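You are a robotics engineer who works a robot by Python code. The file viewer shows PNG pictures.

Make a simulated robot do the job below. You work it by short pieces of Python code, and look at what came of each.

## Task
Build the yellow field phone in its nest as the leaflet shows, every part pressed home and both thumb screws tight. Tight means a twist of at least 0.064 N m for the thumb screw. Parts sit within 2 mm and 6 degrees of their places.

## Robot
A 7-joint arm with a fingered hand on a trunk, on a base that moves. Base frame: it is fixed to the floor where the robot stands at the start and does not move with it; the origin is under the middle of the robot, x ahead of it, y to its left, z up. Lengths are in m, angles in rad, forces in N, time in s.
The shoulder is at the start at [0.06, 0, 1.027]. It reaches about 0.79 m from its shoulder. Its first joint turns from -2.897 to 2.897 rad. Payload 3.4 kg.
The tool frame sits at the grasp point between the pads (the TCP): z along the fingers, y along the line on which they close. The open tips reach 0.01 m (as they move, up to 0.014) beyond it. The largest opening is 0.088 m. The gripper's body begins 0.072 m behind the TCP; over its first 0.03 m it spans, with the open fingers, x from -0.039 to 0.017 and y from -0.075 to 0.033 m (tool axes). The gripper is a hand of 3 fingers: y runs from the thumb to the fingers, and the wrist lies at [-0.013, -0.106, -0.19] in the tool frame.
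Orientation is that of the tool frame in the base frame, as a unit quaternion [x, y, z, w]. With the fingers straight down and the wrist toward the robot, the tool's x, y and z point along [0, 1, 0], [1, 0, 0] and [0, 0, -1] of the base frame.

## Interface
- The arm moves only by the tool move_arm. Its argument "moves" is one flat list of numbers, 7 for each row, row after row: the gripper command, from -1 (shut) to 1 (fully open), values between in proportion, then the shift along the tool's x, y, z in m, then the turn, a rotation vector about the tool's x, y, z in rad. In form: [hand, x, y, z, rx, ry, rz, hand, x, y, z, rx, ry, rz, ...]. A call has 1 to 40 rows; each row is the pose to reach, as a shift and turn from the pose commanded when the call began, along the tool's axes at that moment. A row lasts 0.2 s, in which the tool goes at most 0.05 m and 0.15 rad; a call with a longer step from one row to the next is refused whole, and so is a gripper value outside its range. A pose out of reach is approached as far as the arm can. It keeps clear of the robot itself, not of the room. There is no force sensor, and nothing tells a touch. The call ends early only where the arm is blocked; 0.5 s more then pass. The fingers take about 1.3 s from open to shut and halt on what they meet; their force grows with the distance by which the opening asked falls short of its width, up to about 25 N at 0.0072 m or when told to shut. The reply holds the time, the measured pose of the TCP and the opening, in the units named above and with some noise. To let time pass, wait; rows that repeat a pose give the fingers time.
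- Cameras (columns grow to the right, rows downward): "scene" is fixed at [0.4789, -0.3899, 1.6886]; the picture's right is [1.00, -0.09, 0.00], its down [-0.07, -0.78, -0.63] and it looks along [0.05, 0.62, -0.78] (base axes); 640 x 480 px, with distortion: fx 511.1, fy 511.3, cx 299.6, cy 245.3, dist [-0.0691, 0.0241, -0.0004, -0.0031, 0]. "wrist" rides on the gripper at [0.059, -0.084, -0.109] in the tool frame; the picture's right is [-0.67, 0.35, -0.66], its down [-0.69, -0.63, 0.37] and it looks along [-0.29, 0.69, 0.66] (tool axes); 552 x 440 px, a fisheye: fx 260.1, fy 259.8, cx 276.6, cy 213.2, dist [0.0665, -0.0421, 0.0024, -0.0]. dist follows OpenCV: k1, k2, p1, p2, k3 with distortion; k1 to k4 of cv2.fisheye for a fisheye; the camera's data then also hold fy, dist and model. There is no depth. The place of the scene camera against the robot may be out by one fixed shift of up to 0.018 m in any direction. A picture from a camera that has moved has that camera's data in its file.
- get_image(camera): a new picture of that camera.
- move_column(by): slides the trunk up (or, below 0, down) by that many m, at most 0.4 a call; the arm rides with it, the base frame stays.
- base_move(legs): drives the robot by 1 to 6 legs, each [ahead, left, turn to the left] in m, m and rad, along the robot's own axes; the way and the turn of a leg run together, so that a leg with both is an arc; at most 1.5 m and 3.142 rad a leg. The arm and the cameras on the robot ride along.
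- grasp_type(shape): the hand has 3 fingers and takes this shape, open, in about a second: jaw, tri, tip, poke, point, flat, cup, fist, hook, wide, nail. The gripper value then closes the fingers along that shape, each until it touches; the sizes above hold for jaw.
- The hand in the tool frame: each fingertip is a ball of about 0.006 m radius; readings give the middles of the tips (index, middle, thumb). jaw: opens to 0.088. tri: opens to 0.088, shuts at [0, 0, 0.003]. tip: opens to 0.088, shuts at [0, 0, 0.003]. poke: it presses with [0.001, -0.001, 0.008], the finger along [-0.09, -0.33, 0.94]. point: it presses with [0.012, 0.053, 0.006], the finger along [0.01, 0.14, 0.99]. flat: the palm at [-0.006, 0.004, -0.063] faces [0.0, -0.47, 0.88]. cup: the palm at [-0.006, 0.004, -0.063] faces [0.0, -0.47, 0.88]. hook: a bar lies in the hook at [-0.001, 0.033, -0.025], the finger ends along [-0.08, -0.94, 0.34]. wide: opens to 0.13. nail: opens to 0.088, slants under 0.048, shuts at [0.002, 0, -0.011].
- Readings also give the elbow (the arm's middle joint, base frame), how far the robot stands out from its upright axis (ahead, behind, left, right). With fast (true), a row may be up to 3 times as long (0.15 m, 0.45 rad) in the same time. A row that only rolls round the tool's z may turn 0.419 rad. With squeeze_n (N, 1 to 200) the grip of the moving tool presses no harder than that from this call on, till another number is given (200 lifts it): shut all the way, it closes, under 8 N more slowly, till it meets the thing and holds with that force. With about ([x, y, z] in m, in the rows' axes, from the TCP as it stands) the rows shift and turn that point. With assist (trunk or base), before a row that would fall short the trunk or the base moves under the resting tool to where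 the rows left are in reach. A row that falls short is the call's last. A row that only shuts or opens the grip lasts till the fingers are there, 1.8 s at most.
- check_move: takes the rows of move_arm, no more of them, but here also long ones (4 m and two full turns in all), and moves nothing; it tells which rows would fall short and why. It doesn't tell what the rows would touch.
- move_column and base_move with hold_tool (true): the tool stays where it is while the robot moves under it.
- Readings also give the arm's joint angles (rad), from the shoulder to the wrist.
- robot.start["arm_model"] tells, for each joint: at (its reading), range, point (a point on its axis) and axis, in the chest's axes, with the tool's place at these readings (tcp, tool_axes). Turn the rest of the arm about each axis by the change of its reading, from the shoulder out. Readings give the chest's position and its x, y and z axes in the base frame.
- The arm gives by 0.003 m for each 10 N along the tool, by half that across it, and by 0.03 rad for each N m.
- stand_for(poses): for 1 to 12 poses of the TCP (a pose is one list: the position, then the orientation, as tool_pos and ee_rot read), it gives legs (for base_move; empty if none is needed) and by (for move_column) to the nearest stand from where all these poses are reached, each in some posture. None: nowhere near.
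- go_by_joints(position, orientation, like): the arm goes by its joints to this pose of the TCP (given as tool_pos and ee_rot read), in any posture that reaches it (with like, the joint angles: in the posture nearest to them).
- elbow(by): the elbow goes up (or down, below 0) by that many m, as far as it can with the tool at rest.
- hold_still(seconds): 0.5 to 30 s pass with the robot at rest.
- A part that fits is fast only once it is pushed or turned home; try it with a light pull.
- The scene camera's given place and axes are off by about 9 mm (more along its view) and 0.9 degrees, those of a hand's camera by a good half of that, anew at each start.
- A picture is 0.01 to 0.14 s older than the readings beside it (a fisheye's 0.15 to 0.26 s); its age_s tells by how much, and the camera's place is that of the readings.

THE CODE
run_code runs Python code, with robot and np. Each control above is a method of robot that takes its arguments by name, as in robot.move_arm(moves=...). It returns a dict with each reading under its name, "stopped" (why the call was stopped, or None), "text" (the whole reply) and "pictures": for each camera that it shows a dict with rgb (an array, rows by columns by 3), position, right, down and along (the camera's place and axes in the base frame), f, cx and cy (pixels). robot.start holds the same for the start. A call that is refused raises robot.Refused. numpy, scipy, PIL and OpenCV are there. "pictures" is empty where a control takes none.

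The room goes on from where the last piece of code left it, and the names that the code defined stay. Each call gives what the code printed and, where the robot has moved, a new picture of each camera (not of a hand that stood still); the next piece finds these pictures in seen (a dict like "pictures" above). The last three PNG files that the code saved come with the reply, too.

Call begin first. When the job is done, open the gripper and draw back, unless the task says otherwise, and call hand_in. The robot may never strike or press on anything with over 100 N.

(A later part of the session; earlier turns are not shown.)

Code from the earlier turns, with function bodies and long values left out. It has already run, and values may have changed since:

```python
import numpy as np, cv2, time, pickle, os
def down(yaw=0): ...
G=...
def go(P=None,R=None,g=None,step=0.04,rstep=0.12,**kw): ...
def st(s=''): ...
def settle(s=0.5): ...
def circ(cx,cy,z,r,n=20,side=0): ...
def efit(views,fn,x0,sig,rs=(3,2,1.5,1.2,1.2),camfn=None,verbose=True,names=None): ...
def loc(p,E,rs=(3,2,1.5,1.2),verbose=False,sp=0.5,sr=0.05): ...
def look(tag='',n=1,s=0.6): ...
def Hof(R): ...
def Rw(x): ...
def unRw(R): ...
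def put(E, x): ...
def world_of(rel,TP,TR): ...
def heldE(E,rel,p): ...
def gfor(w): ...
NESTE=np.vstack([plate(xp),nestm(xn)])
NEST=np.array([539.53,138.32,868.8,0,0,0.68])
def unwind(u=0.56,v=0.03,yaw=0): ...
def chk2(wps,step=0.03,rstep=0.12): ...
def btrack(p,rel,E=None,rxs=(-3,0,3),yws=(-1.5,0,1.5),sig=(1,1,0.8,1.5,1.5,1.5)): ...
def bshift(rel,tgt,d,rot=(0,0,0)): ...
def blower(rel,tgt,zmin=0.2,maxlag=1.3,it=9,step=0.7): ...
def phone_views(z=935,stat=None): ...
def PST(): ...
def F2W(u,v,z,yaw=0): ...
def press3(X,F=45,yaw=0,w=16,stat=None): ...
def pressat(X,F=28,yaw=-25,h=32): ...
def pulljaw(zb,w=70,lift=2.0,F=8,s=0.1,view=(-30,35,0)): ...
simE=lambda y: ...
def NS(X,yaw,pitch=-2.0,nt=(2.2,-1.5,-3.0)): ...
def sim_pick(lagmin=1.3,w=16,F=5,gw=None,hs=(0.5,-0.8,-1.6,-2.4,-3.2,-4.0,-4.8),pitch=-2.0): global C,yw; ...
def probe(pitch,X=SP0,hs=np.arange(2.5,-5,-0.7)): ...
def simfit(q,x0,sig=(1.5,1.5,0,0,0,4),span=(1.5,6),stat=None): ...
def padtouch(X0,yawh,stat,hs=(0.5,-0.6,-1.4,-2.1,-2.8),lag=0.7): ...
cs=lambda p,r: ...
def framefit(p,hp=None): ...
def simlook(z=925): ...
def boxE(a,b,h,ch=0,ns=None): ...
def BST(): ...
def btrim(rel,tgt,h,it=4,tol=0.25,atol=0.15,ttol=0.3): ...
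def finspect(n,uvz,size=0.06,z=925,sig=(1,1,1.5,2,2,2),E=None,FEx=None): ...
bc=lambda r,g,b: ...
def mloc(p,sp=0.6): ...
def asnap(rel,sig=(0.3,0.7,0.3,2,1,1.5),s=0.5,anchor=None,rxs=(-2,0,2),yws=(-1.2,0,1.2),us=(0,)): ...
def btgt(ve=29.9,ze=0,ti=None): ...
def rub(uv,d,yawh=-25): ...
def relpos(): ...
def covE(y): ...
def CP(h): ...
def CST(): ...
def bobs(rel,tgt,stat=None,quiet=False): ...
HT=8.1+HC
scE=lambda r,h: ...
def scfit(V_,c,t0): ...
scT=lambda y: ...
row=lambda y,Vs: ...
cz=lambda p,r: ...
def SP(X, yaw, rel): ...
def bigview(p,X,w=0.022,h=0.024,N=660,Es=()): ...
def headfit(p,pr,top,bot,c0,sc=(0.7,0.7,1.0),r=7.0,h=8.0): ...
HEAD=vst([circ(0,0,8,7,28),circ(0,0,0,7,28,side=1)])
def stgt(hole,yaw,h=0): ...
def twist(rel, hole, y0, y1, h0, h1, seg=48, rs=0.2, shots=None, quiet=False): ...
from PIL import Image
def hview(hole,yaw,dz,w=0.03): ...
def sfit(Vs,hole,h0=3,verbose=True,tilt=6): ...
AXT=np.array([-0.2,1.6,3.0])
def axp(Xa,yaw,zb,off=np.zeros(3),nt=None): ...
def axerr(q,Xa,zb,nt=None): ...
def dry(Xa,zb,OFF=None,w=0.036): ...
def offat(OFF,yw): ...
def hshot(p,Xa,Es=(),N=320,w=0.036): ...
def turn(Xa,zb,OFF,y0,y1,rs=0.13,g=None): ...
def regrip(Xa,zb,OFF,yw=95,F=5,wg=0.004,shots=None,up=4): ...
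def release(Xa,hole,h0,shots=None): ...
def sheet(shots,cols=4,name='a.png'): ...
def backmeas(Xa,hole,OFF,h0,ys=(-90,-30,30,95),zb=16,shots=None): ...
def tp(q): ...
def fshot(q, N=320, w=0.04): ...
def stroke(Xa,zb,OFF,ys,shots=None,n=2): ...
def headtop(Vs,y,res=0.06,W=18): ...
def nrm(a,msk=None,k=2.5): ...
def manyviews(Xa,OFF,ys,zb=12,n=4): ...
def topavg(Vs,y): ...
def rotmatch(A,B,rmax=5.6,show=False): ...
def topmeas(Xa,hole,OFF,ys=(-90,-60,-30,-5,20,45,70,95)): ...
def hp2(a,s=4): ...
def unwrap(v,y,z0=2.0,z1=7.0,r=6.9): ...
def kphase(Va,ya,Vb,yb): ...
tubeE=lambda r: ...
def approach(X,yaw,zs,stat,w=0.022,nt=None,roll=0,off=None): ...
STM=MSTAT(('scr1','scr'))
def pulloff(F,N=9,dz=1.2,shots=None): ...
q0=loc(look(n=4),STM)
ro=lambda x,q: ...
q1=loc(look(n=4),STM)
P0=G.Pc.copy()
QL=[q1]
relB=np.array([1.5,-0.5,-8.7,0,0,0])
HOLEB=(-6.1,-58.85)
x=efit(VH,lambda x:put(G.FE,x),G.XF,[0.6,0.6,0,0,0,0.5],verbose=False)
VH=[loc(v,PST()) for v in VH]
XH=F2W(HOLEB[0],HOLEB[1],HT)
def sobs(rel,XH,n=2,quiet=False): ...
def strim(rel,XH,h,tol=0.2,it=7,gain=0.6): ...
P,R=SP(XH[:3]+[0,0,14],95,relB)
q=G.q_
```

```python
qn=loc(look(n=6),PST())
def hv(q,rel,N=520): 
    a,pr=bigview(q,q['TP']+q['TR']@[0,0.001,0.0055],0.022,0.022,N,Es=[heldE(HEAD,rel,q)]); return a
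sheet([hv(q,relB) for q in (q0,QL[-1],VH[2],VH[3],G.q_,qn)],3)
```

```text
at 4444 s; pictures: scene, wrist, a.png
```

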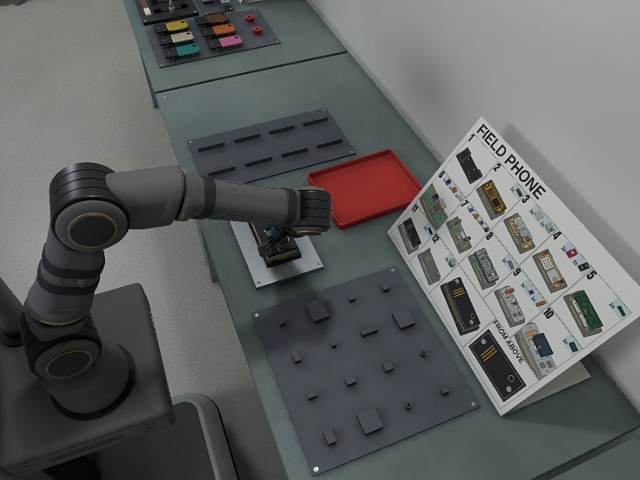

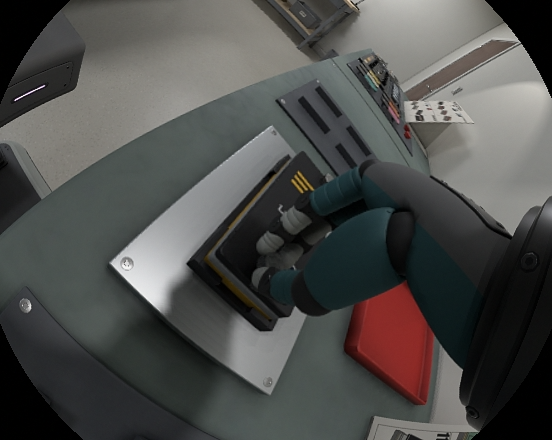

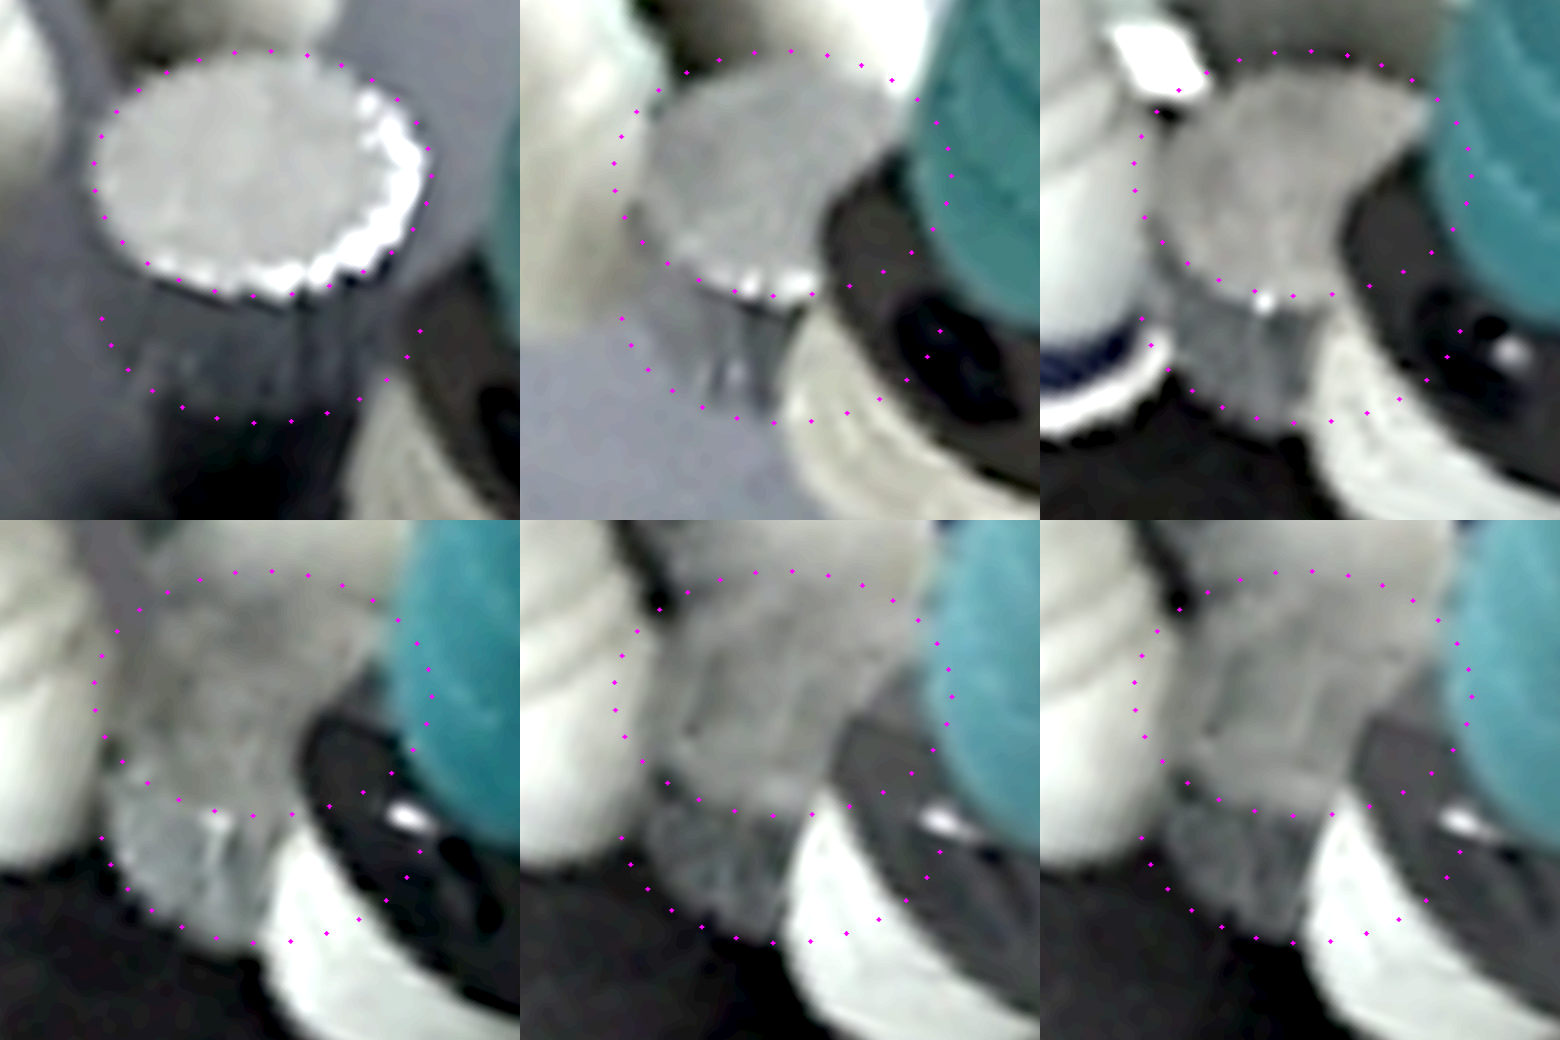

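```python
relB=np.array([1.1,-1.05,-8.7,0,0,0]); qs_=[]
d=sobs(relB,XH,n=4); qs_.append(G.q_)
for k in range(5):
    go(G.Pc+np.r_[-0.6*d[:2],0.6*(7.8-d[2])]/1000,step=0.002); d=sobs(relB,XH,n=4); qs_.append(G.q_)
    if np.abs(d[:2]).max()<0.2: break
sheet([hv(q,relB) for q in qs_],3)
```

```text
tip off [ 0.86 -0.46] head h 7.54 tilt [-0.3  0.3] lag -1.45 gap 0.0103
 tip off [0.65 0.07] head h 8.21 tilt [-0.3  0.3] lag -0.93 gap 0.0103
 tip off [ 0.13 -0.3 ] head h 7.83 tilt [-0.3  0.3] lag -1.06 gap 0.0103
 tip off [ 0.12 -0.3 ] head h 7.84 tilt [-0.3  0.3] lag -1.03 gap 0.0103
 tip off [-0.08  0.3 ] head h 7.43 tilt [-0.3  0.2] lag -1.42 gap 0.0092
 tip off [-0.09  0.31] head h 7.42 tilt [-0.3  0.2] lag -1.65 gap 0.0092
at 4452 s; pictures: scene, wrist, a.png
```

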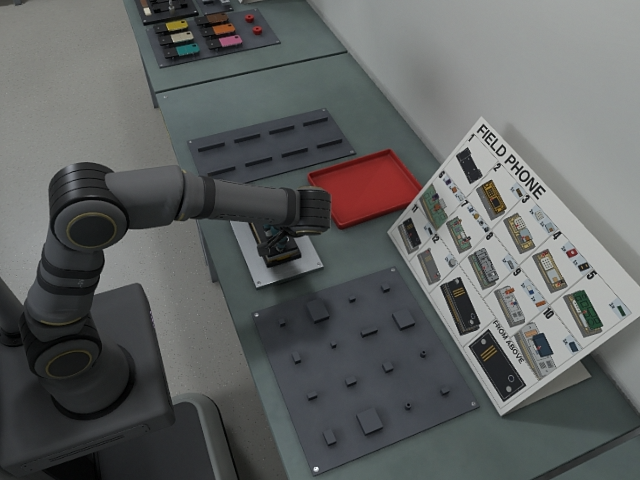

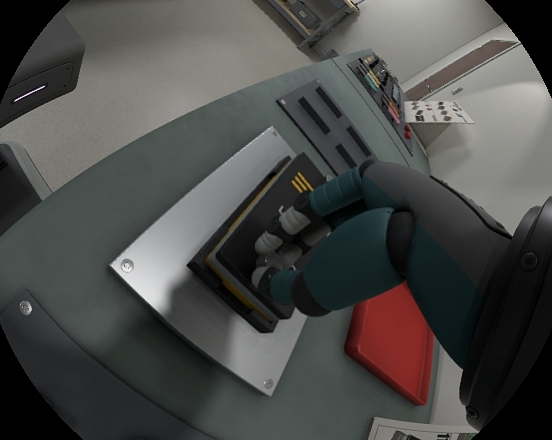

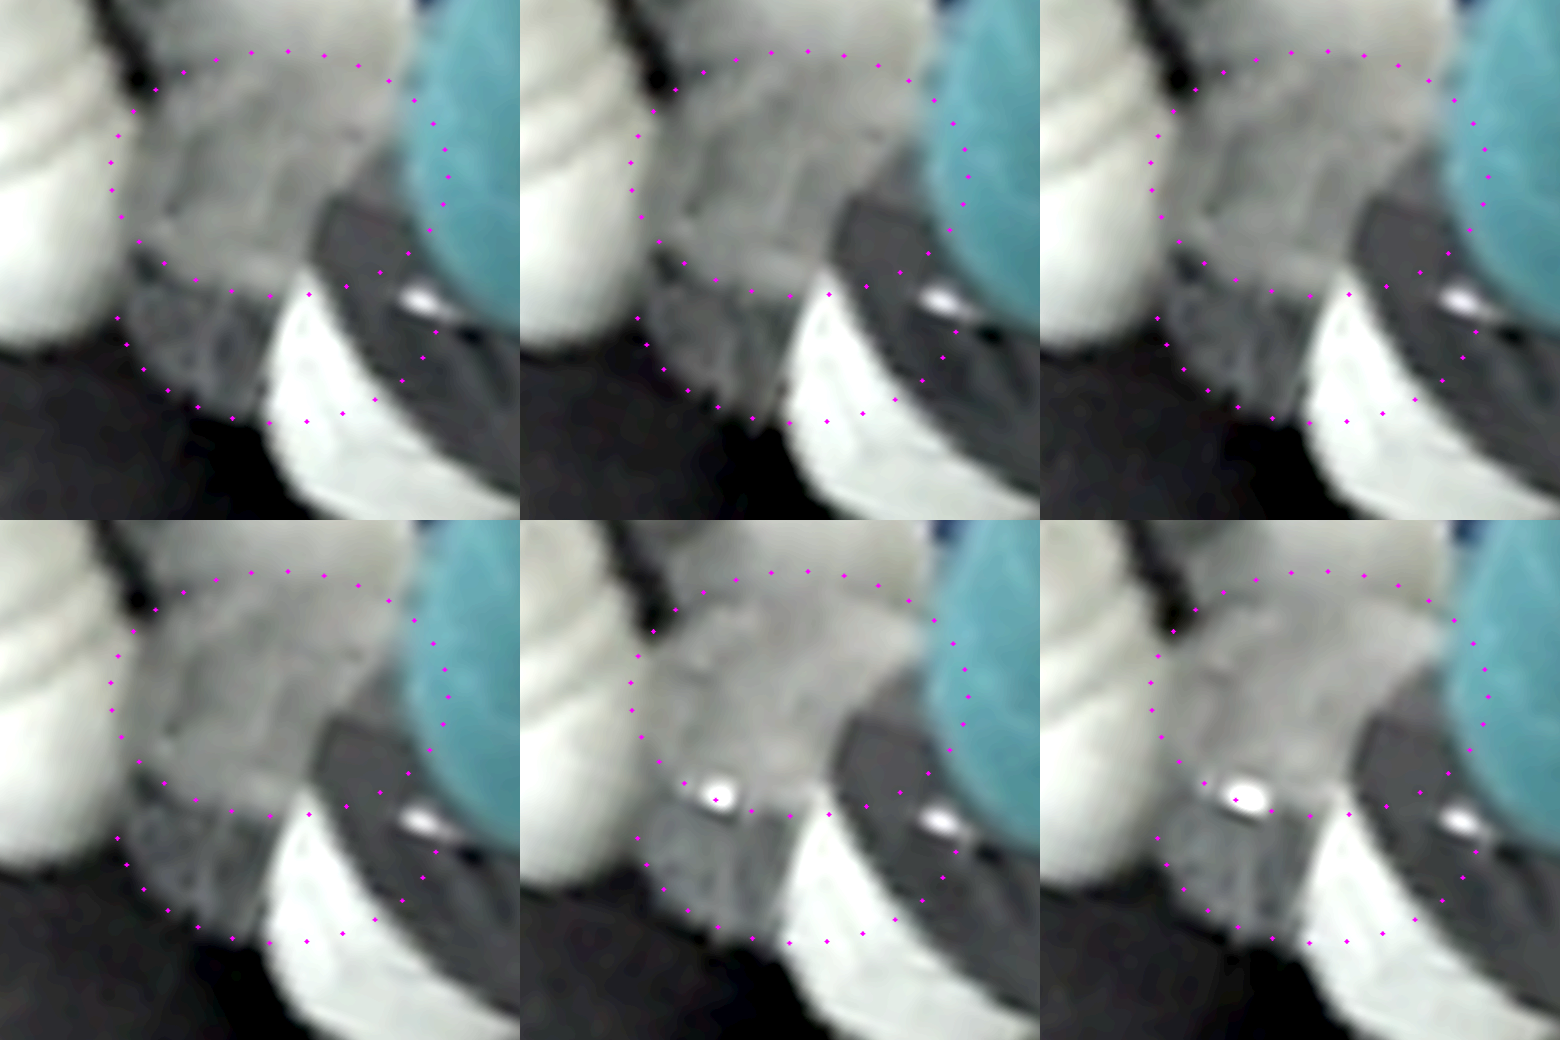

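```python
qs_=[]; l0=-1.3; d=G.d3
for k in range(8):
    go(G.Pc+np.r_[-0.4*d[:2],-0.75]/1000,step=0.001); d=sobs(relB,XH,n=3); qs_.append(G.q_)
    if G.lag-l0>1.0 or d[2]<3.2: break
sheet([hv(q,relB,390) for q in qs_],4)
```

```text
tip off [-0.09  0.3 ] head h 7.44 tilt [-0.3  0.2] lag -0.89 gap 0.0095
 tip off [0.08 0.29] head h 6.66 tilt [-0.3  0.2] lag -0.91 gap 0.0096
 tip off [-0.18 -0.53] head h 6.06 tilt [-0.3  0.2] lag -0.76 gap 0.0096
 tip off [-0.39 -0.06] head h 5.09 tilt [-0.3  0.2] lag -0.99 gap 0.0097
 tip off [0.18 0.08] head h 4.65 tilt [-0.3  0.2] lag -0.67 gap 0.0100
 tip off [-0.05 -0.13] head h 4.29 tilt [-0.4  0.2] lag -0.28 gap 0.0102
at 4462 s; pictures: scene, wrist, a.png
```

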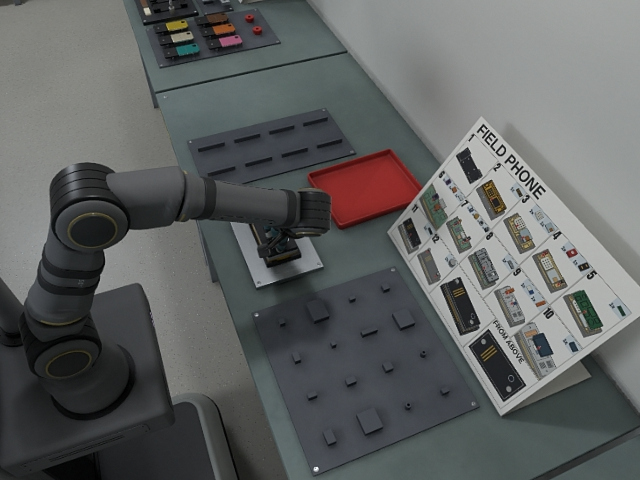

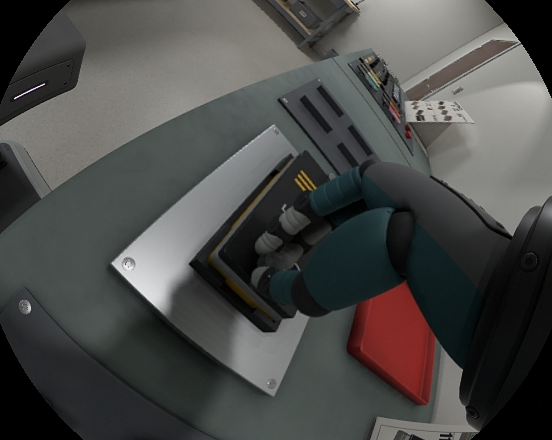

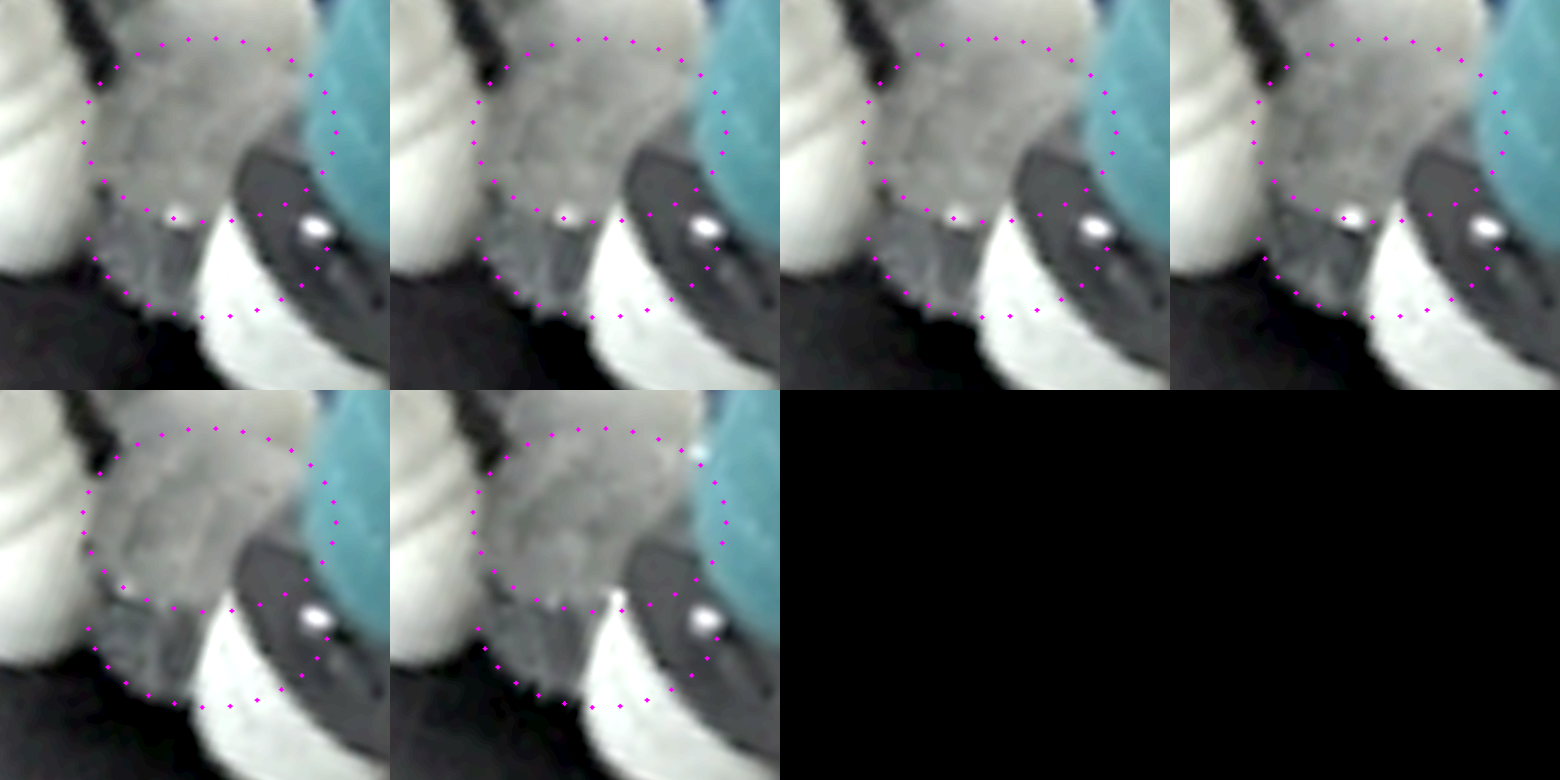

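```python
qs_=[]; P0=G.Pc.copy()
for a_ in np.radians([0,60,120,180,240,300,360]):
    go(P0+np.r_[0.7*np.cos(a_),0.7*np.sin(a_),0]/1000,step=0.001); d=sobs(relB,XH,n=3); qs_.append(G.q_)
    if d[2]<3.6: break
go(P0,step=0.001); d=sobs(relB,XH,n=3); qs_.append(G.q_)
sheet([hv(q,relB,390) for q in qs_],4)
```

```text
tip off [0.45 0.1 ] head h 4.24 tilt [-0.4  0.2] lag -0.34 gap 0.0102
 tip off [0.47 0.1 ] head h 4.24 tilt [-0.4  0.2] lag -0.34 gap 0.0102
 tip off [0.37 0.63] head h 2.57 tilt [-0.3  0.2] lag -2.00 gap 0.0108
 tip off [0.31 0.59] head h 2.54 tilt [-0.3  0.2] lag -2.04 gap 0.0108
at 4467 s; pictures: scene, wrist, a.png
```

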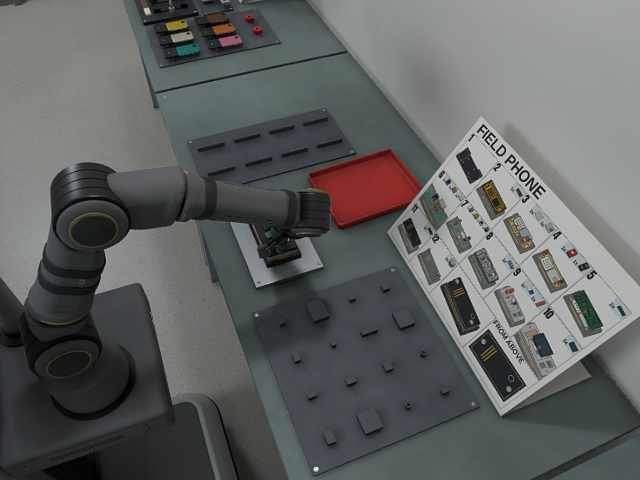

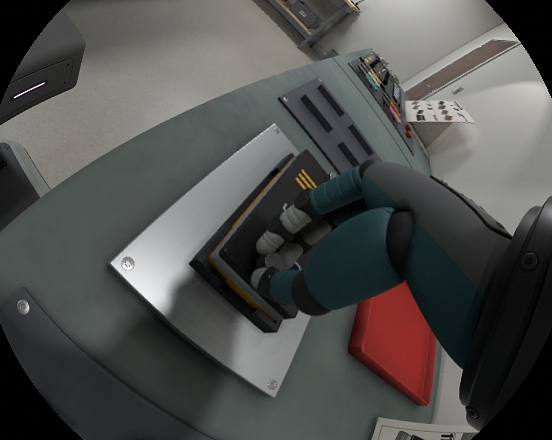

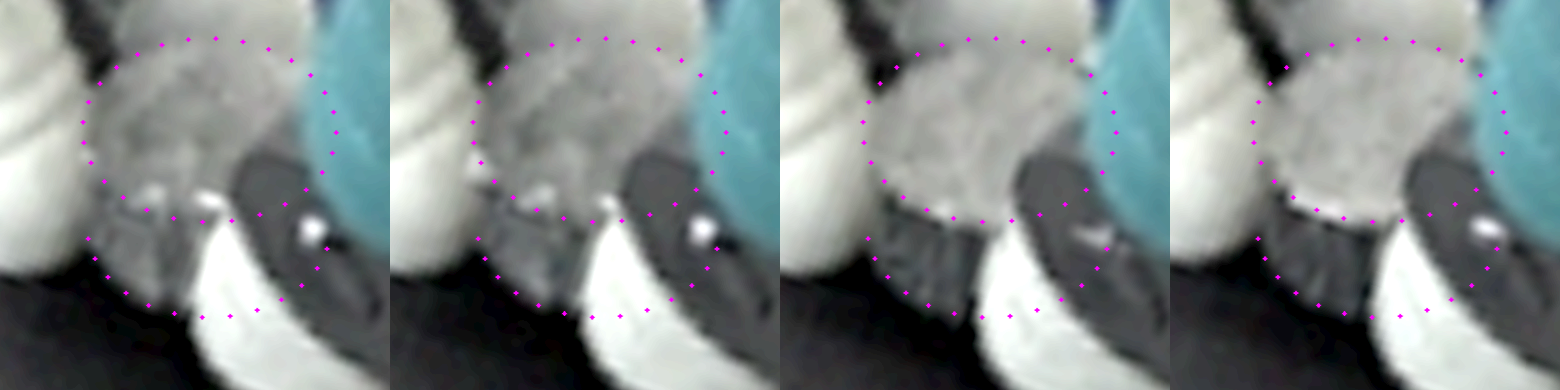

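```python
q=G.q_; NTB=np.array([-0.9,1.1,3.0]); XBa=(q['TP']*1000+q['TR']@NTB); print(XBa-XH[:3],(q['TP']-G.Pc)*1000)
P_,R_=axp(XBa,95,XBa[2],nt=NTB); off0=(P_-G.Pc)*1000; print(off0)
ZC=XH[2]; sh_=[]; G.yw=95
AXT_A=AXT.copy(); AXT=NTB.copy(); zb=XBa[2]
OFFB=np.tile(np.r_[off0[:2]*0.6+np.array([0.1,0.1]),-0.9],(7,1)); OFFB[0]=np.r_[off0[:2],-1.4]
stroke(XBa,zb-0.3,OFFB,[64,33,2,-28,-59,-90],sh_)
sheet(sh_,3)
```

```text
[0.205  0.6427 8.237 ] [-0.437   1.9771 -2.0373]
[-0.4474  1.96   -2.0467]
 yaw 64 err [-0.3  0.1 -0.3] rz 0.09 gap 0.0089 [  7.    7.5   4.1  -7.6   9.5   2.9  -0.3 -12.    2.2]
 yaw 33 err [-0.6 -0.1 -0.5] rz 0.34 gap 0.0112 [ 7.   7.5  4.1 -8.5 11.9  3.1  0.6 -9.8  2.2]
 yaw 2 err [-0.7  0.1 -0.4] rz 0.12 gap 0.0118 [ 7.   7.5  4.1 -8.5 11.9  3.1  0.6 -9.8  2.2]
 yaw -28 err [-0.1 -0.1 -0.3] rz 0.12 gap 0.0102 [ 7.   7.5  4.1 -7.2 11.1  2.6  0.6 -9.8  2.2]
 yaw -59 err [-0.3 -0.4 -0.4] rz 0.07 gap 0.0102 [ 8.   9.2  3.1 -7.2 11.1  2.6  0.6 -9.8  2.2]
 yaw -90 err [-0.3 -0.7 -0. ] rz 0.17 gap 0.0102 [ 8.   9.2  3.1 -7.2 11.1  2.6  0.6 -9.8  2.2]
at 4483 s; pictures: scene, wrist, a.png
```

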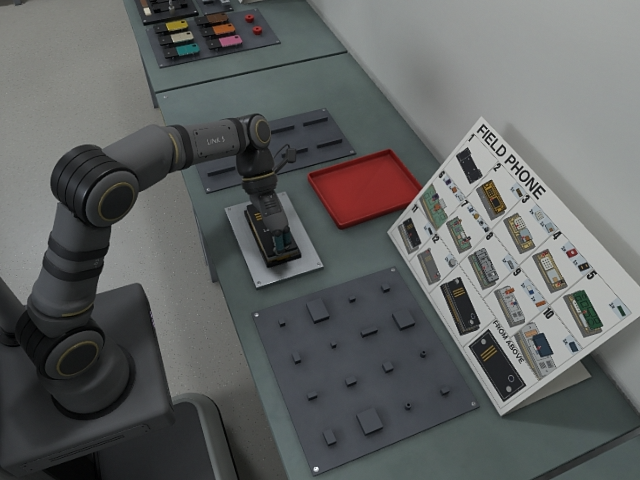

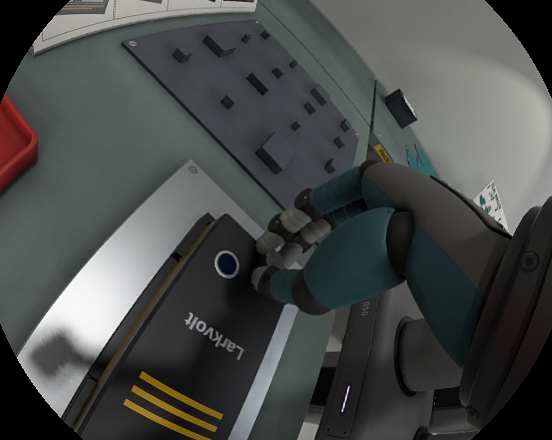

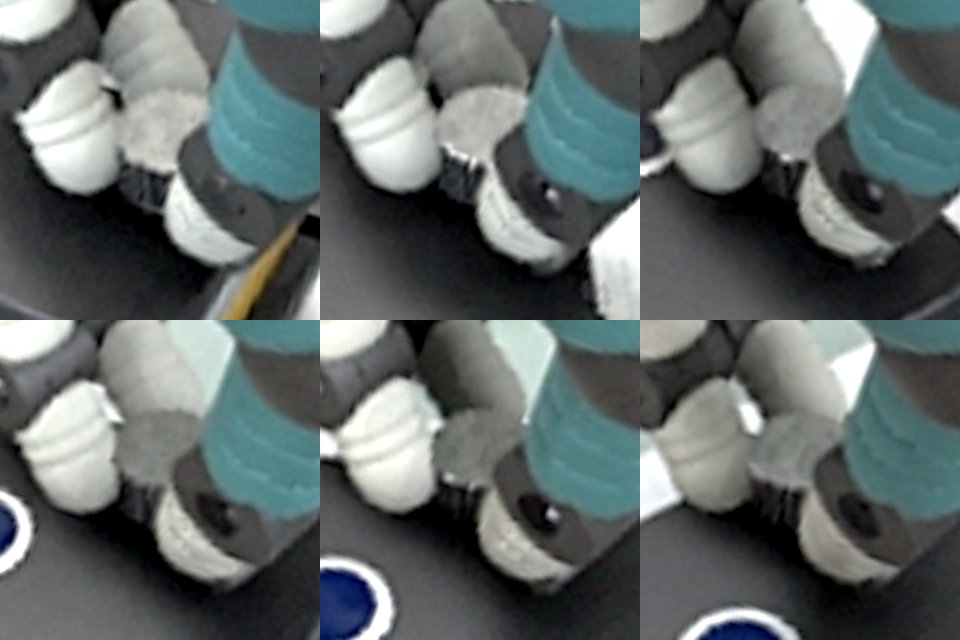

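```python
go(g=gfor(0.016)); settle(0.5); AXT=np.array([-0.2,1.3,3.0]); OFFB=np.tile(np.array([-0.2,1.0,-0.7]),(7,1))
sh_=[]; y=backmeas(XBa,HOLEB,OFFB,2.7,shots=sh_); sheet(sh_); XBa=y[:3].copy()
OFFB=dry(XBa,ZC+14)
```

```text
frame [-0.6  -0.37  9.16  0.    0.    0.03] moved [-0.06 -0.09  0.    0.    0.    0.  ] 330 0.57
head bottom [ 0.12 -0.05  2.58] tilt [0.7 0.5] 140 0.68
95 [-0.87  0.69 -1.2 ] [-0.87  0.69 -1.2 ] [-0.19  0.35 -0.21  1.71  0.75  1.27 -1.96]
64 [-0.24  0.39 -0.01] [-1.1   1.09 -1.21] [-0.25  0.14 -0.24  1.97  0.81  0.89 -1.58]
33 [ 0.63 -0.29 -0.06] [-0.47  0.8  -1.27] [-0.34 -0.01 -0.2   2.15  0.58  0.48 -0.9 ]
2 [-0.8   0.09  0.01] [-1.27  0.89 -1.27] [-0.27 -0.06  0.05  2.21 -0.42  0.4   0.61]
-28 [ 0.61 -0.18 -0.03] [-0.66  0.7  -1.3 ] [-0.3   0.04  0.18  2.09 -0.79  0.78  1.49]
-59 [-0.25 -0.29  0.02] [-0.91  0.41 -1.28] [-0.38  0.23  0.19  1.86 -0.75  1.2   1.92]
-90 [-0.47  0.14 -0.03] [-1.38  0.55 -1.31] [-0.42  0.44  0.14  1.58 -0.6   1.53  2.27]
at 4515 s; pictures: scene, wrist, a.png
```

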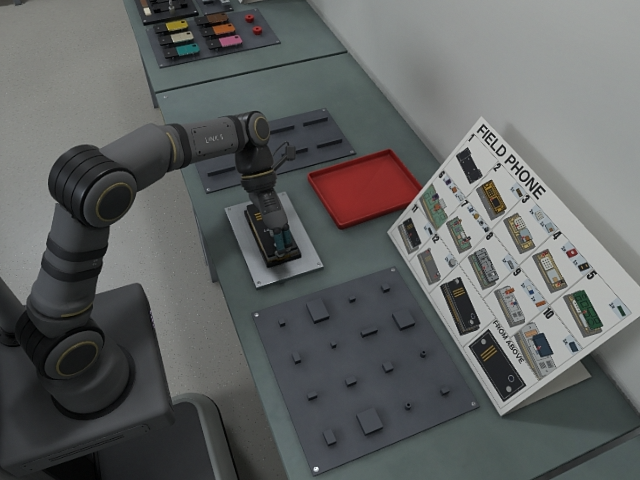

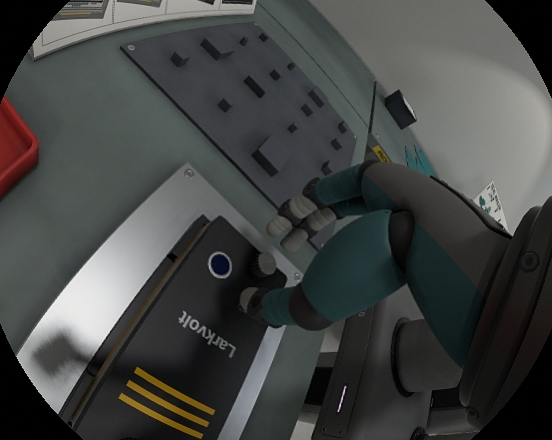

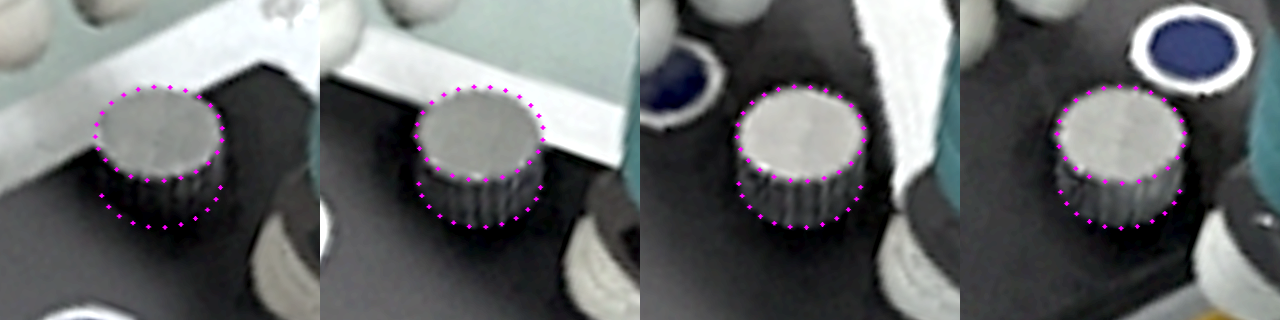

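```python
OFFB=np.tile(np.array([-0.95,0.75,-1.1]),(7,1)); sh_=[]
for i in range(3):
    q=regrip(XBa,ZC+8.2,OFFB,95,5); sh_.append(fshot(q))
    stroke(XBa,ZC+8.2,OFFB,[33,-28,-90],sh_)
    y=backmeas(XBa,HOLEB,OFFB,y[2]-ZC-0.3); XBa=y[:3].copy()
sheet(sh_,4)
```

```text
REPLY: ['out of reach, approached as far as the arm can: row 13 (row 13: joint 6, 7 at its end (1 is at the shoulder); short by 0.001 m and 0.087 rad)']
BAD P [0.5321 0.0796 0.907 ] err mm [-2.5  2.2 -0.5] deg [ 0.    0.   65.79] gap 0.0253 q [-0.67  0.85 -0.73  1.1   0.46  2.    3.01]
Traceback (most recent call last):
  File "code300", line 3, in <module>
    q=regrip(XBa,ZC+8.2,OFFB,95,5); sh_.append(fshot(q))
  File "code264", line 11, in regrip
    go(*axp(Xa,yw,zb,offat(OFF,yw)),gfor(0.024),step=0.004); settle(0.5); q=loc(look(n=1),PST()); e0=axerr(q,Xa,zb)
    ~~^^^^^^^^^^^^^^^^^^^^^^^^^^^^^^^^^^^^^^^^^^^^^^^^^^^^^
RuntimeError: stopped or short
at 4518 s; pictures: scene, wrist
```

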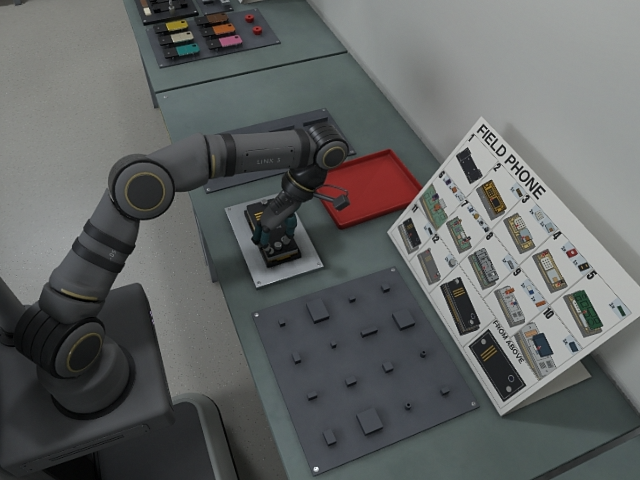

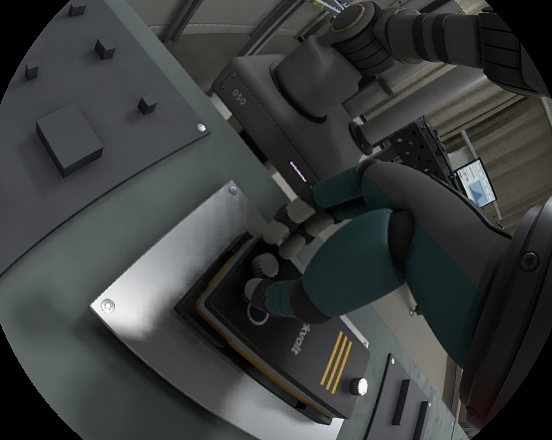

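```python
print(G.Pc, unRw(Hof(G.Rc)))
ywn=unRw(Hof(G.Rc))[2]; ywn=ywn-360 if ywn>100 else ywn; print(ywn)
go(G.Pc+[0,0,0.012],g=gfor(0.036),step=0.006); st()
G.yw=ywn; turn(XBa,ZC+20,OFFB,G.yw,-150,0.1); st(); turn(XBa,ZC+20,OFFB,G.yw,-90,0.12); st()
y=backmeas(XBa,HOLEB,OFFB,2.5); st()
```

```text
[0.5321 0.0796 0.907 ] [   0.        0.     -172.2857]
-172.28569714893038
REPLY: ['out of reach, approached as far as the arm can: row 2 (row 2: joint 6, 7 at its end (1 is at the shoulder); short by 0.007 m and 0.0 rad)']
BAD P [0.5327 0.0784 0.9123] err mm [ 0.6 -1.2 -6.7] deg [0.   0.   0.16] gap 0.0356 q [-0.67  0.84 -0.73  1.1   0.45  2.01  3.01]
Traceback (most recent call last):
  File "code301", line 3, in <module>
    go(G.Pc+[0,0,0.012],g=gfor(0.036),step=0.006); st()
    ~~^^^^^^^^^^^^^^^^^^^^^^^^^^^^^^^^^^^^^^^^^^^
RuntimeError: stopped or short
at 4519 s; pictures: scene, wrist
```

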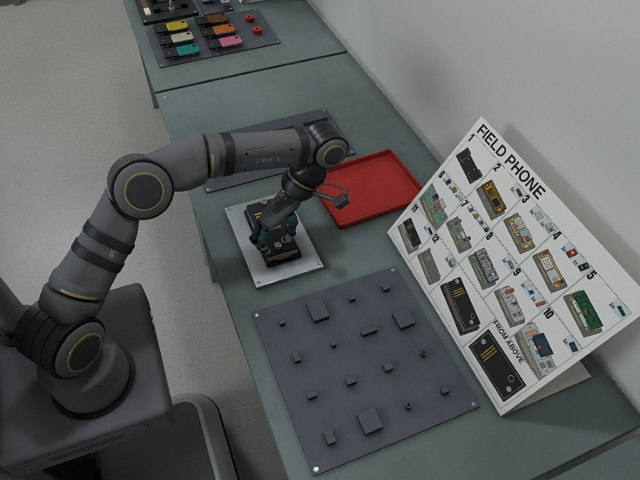

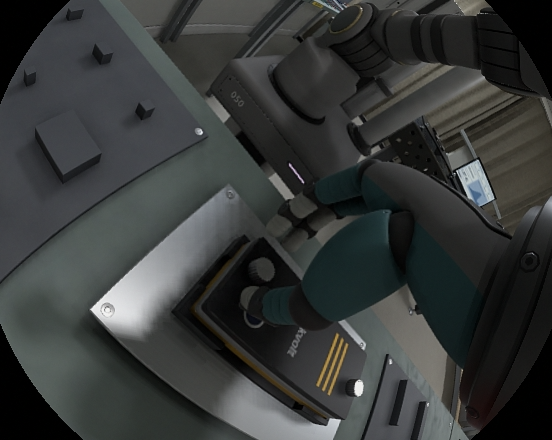

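```python
print(G.Pc, unRw(Hof(G.Rc)))
go(G.Pc,down(-150),rstep=0.08); st()
G.yw=-150; go(*axp(XBa,-150,ZC+17,OFFB[0]),step=0.004); turn(XBa,ZC+17,OFFB,G.yw,-90,0.12); st()
y=backmeas(XBa,HOLEB,OFFB,2.5); st()
```

```text
[0.5327 0.0784 0.9123] [   0.        0.     -172.1271]
 P [0.5325 0.078  0.9128] err mm [-0.2 -0.4  0.5] deg [-0.23 -0.11 -0.11] gap 0.0361 q [-0.75  0.81 -0.7   1.15  0.23  1.94  2.7 ]
 P [0.5345 0.0778 0.9149] err mm [-0.3 -1.8 -0.5] deg [-0.03 -0.23  0.17] gap 0.0361 q [-1.02  0.49 -0.64  1.59 -0.31  1.42  2.06]
frame [-0.62 -0.32  9.16  0.    0.   -0.03] moved [-0.02  0.05  0.    0.    0.   -0.05] 297 0.73
head bottom [ 0.22 -0.05  2.6 ] tilt [ 0.5 -0.2] 142 0.68
 P [0.5336 0.0758 0.9145] err mm [-0.9 -1.1  0.1] deg [-0.26 -0.32  0.15] gap 0.0361 q [-2.16 -0.86 -1.72  1.71 -0.25  1.1  -1.28]
at 4535 s; pictures: scene, wrist
```

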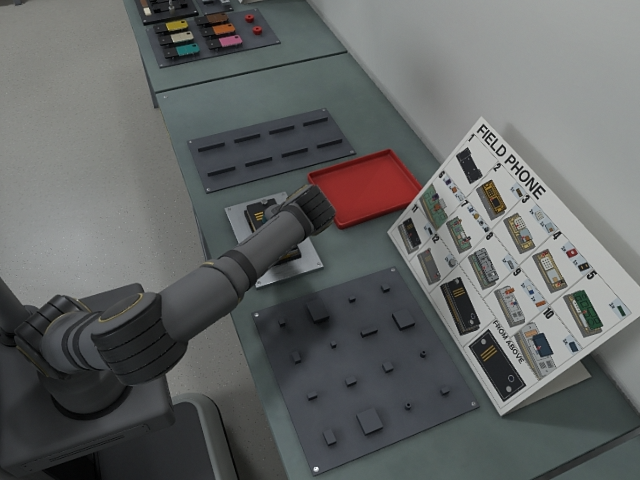

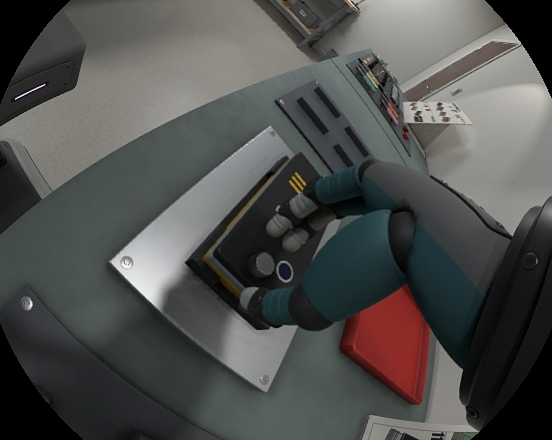

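```python
go(G.Pc+[0,0,0.07],step=0.02); st()
try:
    unwind()
except Exception as e: print('ERR',e)
st()
```

```text
P [0.5333 0.0753 0.9838] err mm [-1.3 -1.6 -0.6] deg [-0.37 -0.31  0.03] gap 0.0361 q [-2.15 -0.78 -1.62  1.58 -0.19  1.26 -1.22]
joints P [0.5602 0.0307 1.1006] err mm [0.2 0.7 0.6] deg [-0.09 -0.07  0.15] gap 0.0361 q [-0.16 -0.12 -0.    1.91 -0.15  0.72  0.24]
 P [0.5592 0.0311 0.9591] err mm [-0.8  1.1 -0.9] deg [-0.09 -0.07  0.15] gap 0.036 q [-0.08 -0.08  0.08  2.06 -0.19  0.52  0.29]
 P [0.5592 0.0311 0.9591] err mm [-0.8  1.1 -0.9] deg [-0.09 -0.07  0.15] gap 0.036 q [-0.08 -0.08  0.08  2.06 -0.19  0.52  0.29]
at 4547 s; pictures: scene, wrist
```

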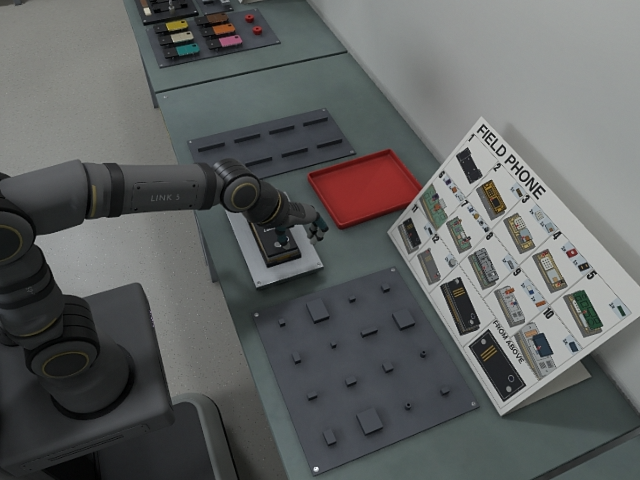

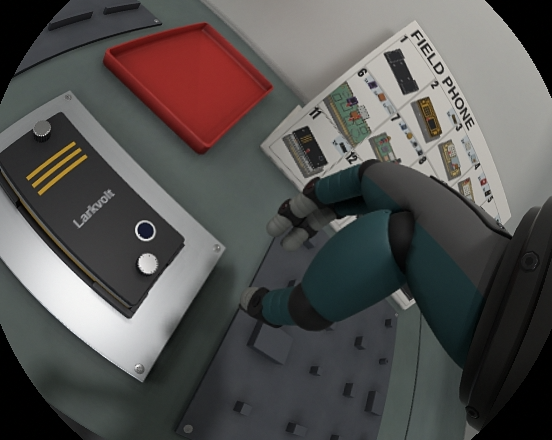

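```python
def cyaw(): G.yw=unRw(Hof(G.Rc))[2]; return G.yw
go(*axp(XBa,0,ZC+55)); go(*axp(XBa,0,ZC+20),step=0.01); cyaw(); turn(XBa,ZC+20,OFFB*0,G.yw,95,0.14)
O_=dry(XBa,ZC+14); cyaw(); print(G.yw)
OFFB=np.tile(O_.mean(0),(7,1)); sh_=[]
for i in range(2):
    cyaw(); q=regrip(XBa,ZC+8.2,OFFB,95,5); sh_.append(fshot(q))
    stroke(XBa,ZC+8.2,OFFB,[33,-28,-90],sh_)
    y=backmeas(XBa,HOLEB,OFFB,y[2]-ZC-0.3); XBa=y[:3].copy(); st()
sheet(sh_,4)
```

```text
95 [ 0.57  1.18 -0.88] [ 0.57  1.18 -0.88] [-0.07  0.34 -0.07  1.72  0.72  1.24 -1.95]
64 [-0.84 -0.12 -0.37] [-0.27  1.06 -1.25] [-0.12  0.14 -0.1   1.99  0.8   0.86 -1.59]
33 [-0.05  0.48  0.45] [-0.32  1.54 -0.8 ] [-0.2  -0.02 -0.06  2.16  0.6   0.47 -0.91]
2 [-0.14  0.01 -0.27] [-0.46  1.55 -1.07] [-0.13 -0.06  0.18  2.22 -0.42  0.39  0.62]
-28 [ 0.71 -0.42  0.09] [ 0.24  1.13 -0.97] [-0.17  0.04  0.31  2.1  -0.82  0.78  1.52]
-59 [-0.14 -0.17 -0.5 ] [ 0.11  0.97 -1.47] [-0.26  0.24  0.32  1.87 -0.78  1.21  1.96]
-90 [-0.19 -0.27  0.31] [-0.08  0.7  -1.16] [-0.32  0.44  0.26  1.59 -0.64  1.54  2.31]
-89.99999999999999
grip 95 open err [0.72 0.02 0.03] shut err [ 0.26  0.23 -0.06] gap 0.0087
 yaw 33 err [ 0.2 -0.  -0.2] rz 0.08 gap 0.0105 [  7.8   9.    2.6  -7.9  10.3   1.9   0.3 -10.9   1.6]
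 yaw -28 err [ 0.5  0.3 -0.3] rz -0.20 gap 0.0101 [  7.8   9.    2.6  -7.9  10.3   1.9   0.3 -10.9   1.6]
 yaw -90 err [ 0.3 -0.1  0.2] rz 0.04 gap 0.0112 [  7.5   8.1   2.9  -7.1   9.9   3.2   1.3 -12.    2.2]
frame [-0.65  0.22  9.16  0.    0.   -0.03] moved [-0.02  0.54  0.    0.    0.   -0.01] 303 0.72
head bottom [ 0.27 -0.09  2.28] tilt [-0.4 -0.6] 140 0.71
 P [0.5342 0.0778 0.9127] err mm [ 0.5  1.3 -1.7] deg [ 0.02  0.23 -0.19] gap 0.0361 q [-0.12  0.34 -0.13  1.71  0.73  1.26 -1.95]
grip 95 open err [ 0.24 -0.11 -0.03] shut err [ 0.27 -0.17 -0.22] gap 0.0086
 yaw 33 err [ 0.3  0.3 -0.4] rz -0.17 gap 0.0084 [  7.3   8.6   3.2  -7.8  10.3   3.6  -0.4 -10.    1.6]
 yaw -28 err [ 0.9  0.3 -0.9] rz 0.05 gap 0.0088 [ 7.3  8.6  3.2 -7.8 10.3  3.6 -1.4 -9.8  2.2]
 yaw -90 err [ 0.2 -0.3 -0.2] rz 0.04 gap 0.0083 [ 7.3  8.6  3.2 -7.8 10.3  3.6 -0.2 -9.7  1.8]
frame [-0.19  0.06  9.16  0.    0.   -0.32] moved [ 0.45 -0.15  0.    0.    0.   -0.28] 314 0.64
head bottom [0.16 0.02 2.01] tilt [ 0.6 -0.2] 141 0.71
 P [0.5357 0.0771 0.9129] err mm [ 2.   0.1 -1.5] deg [ 0.11 -0.01 -0.08] gap 0.0362 q [-0.2   0.35 -0.22  1.71  0.76  1.28 -1.97]
at 4633 s; pictures: scene, wrist, a.png
```

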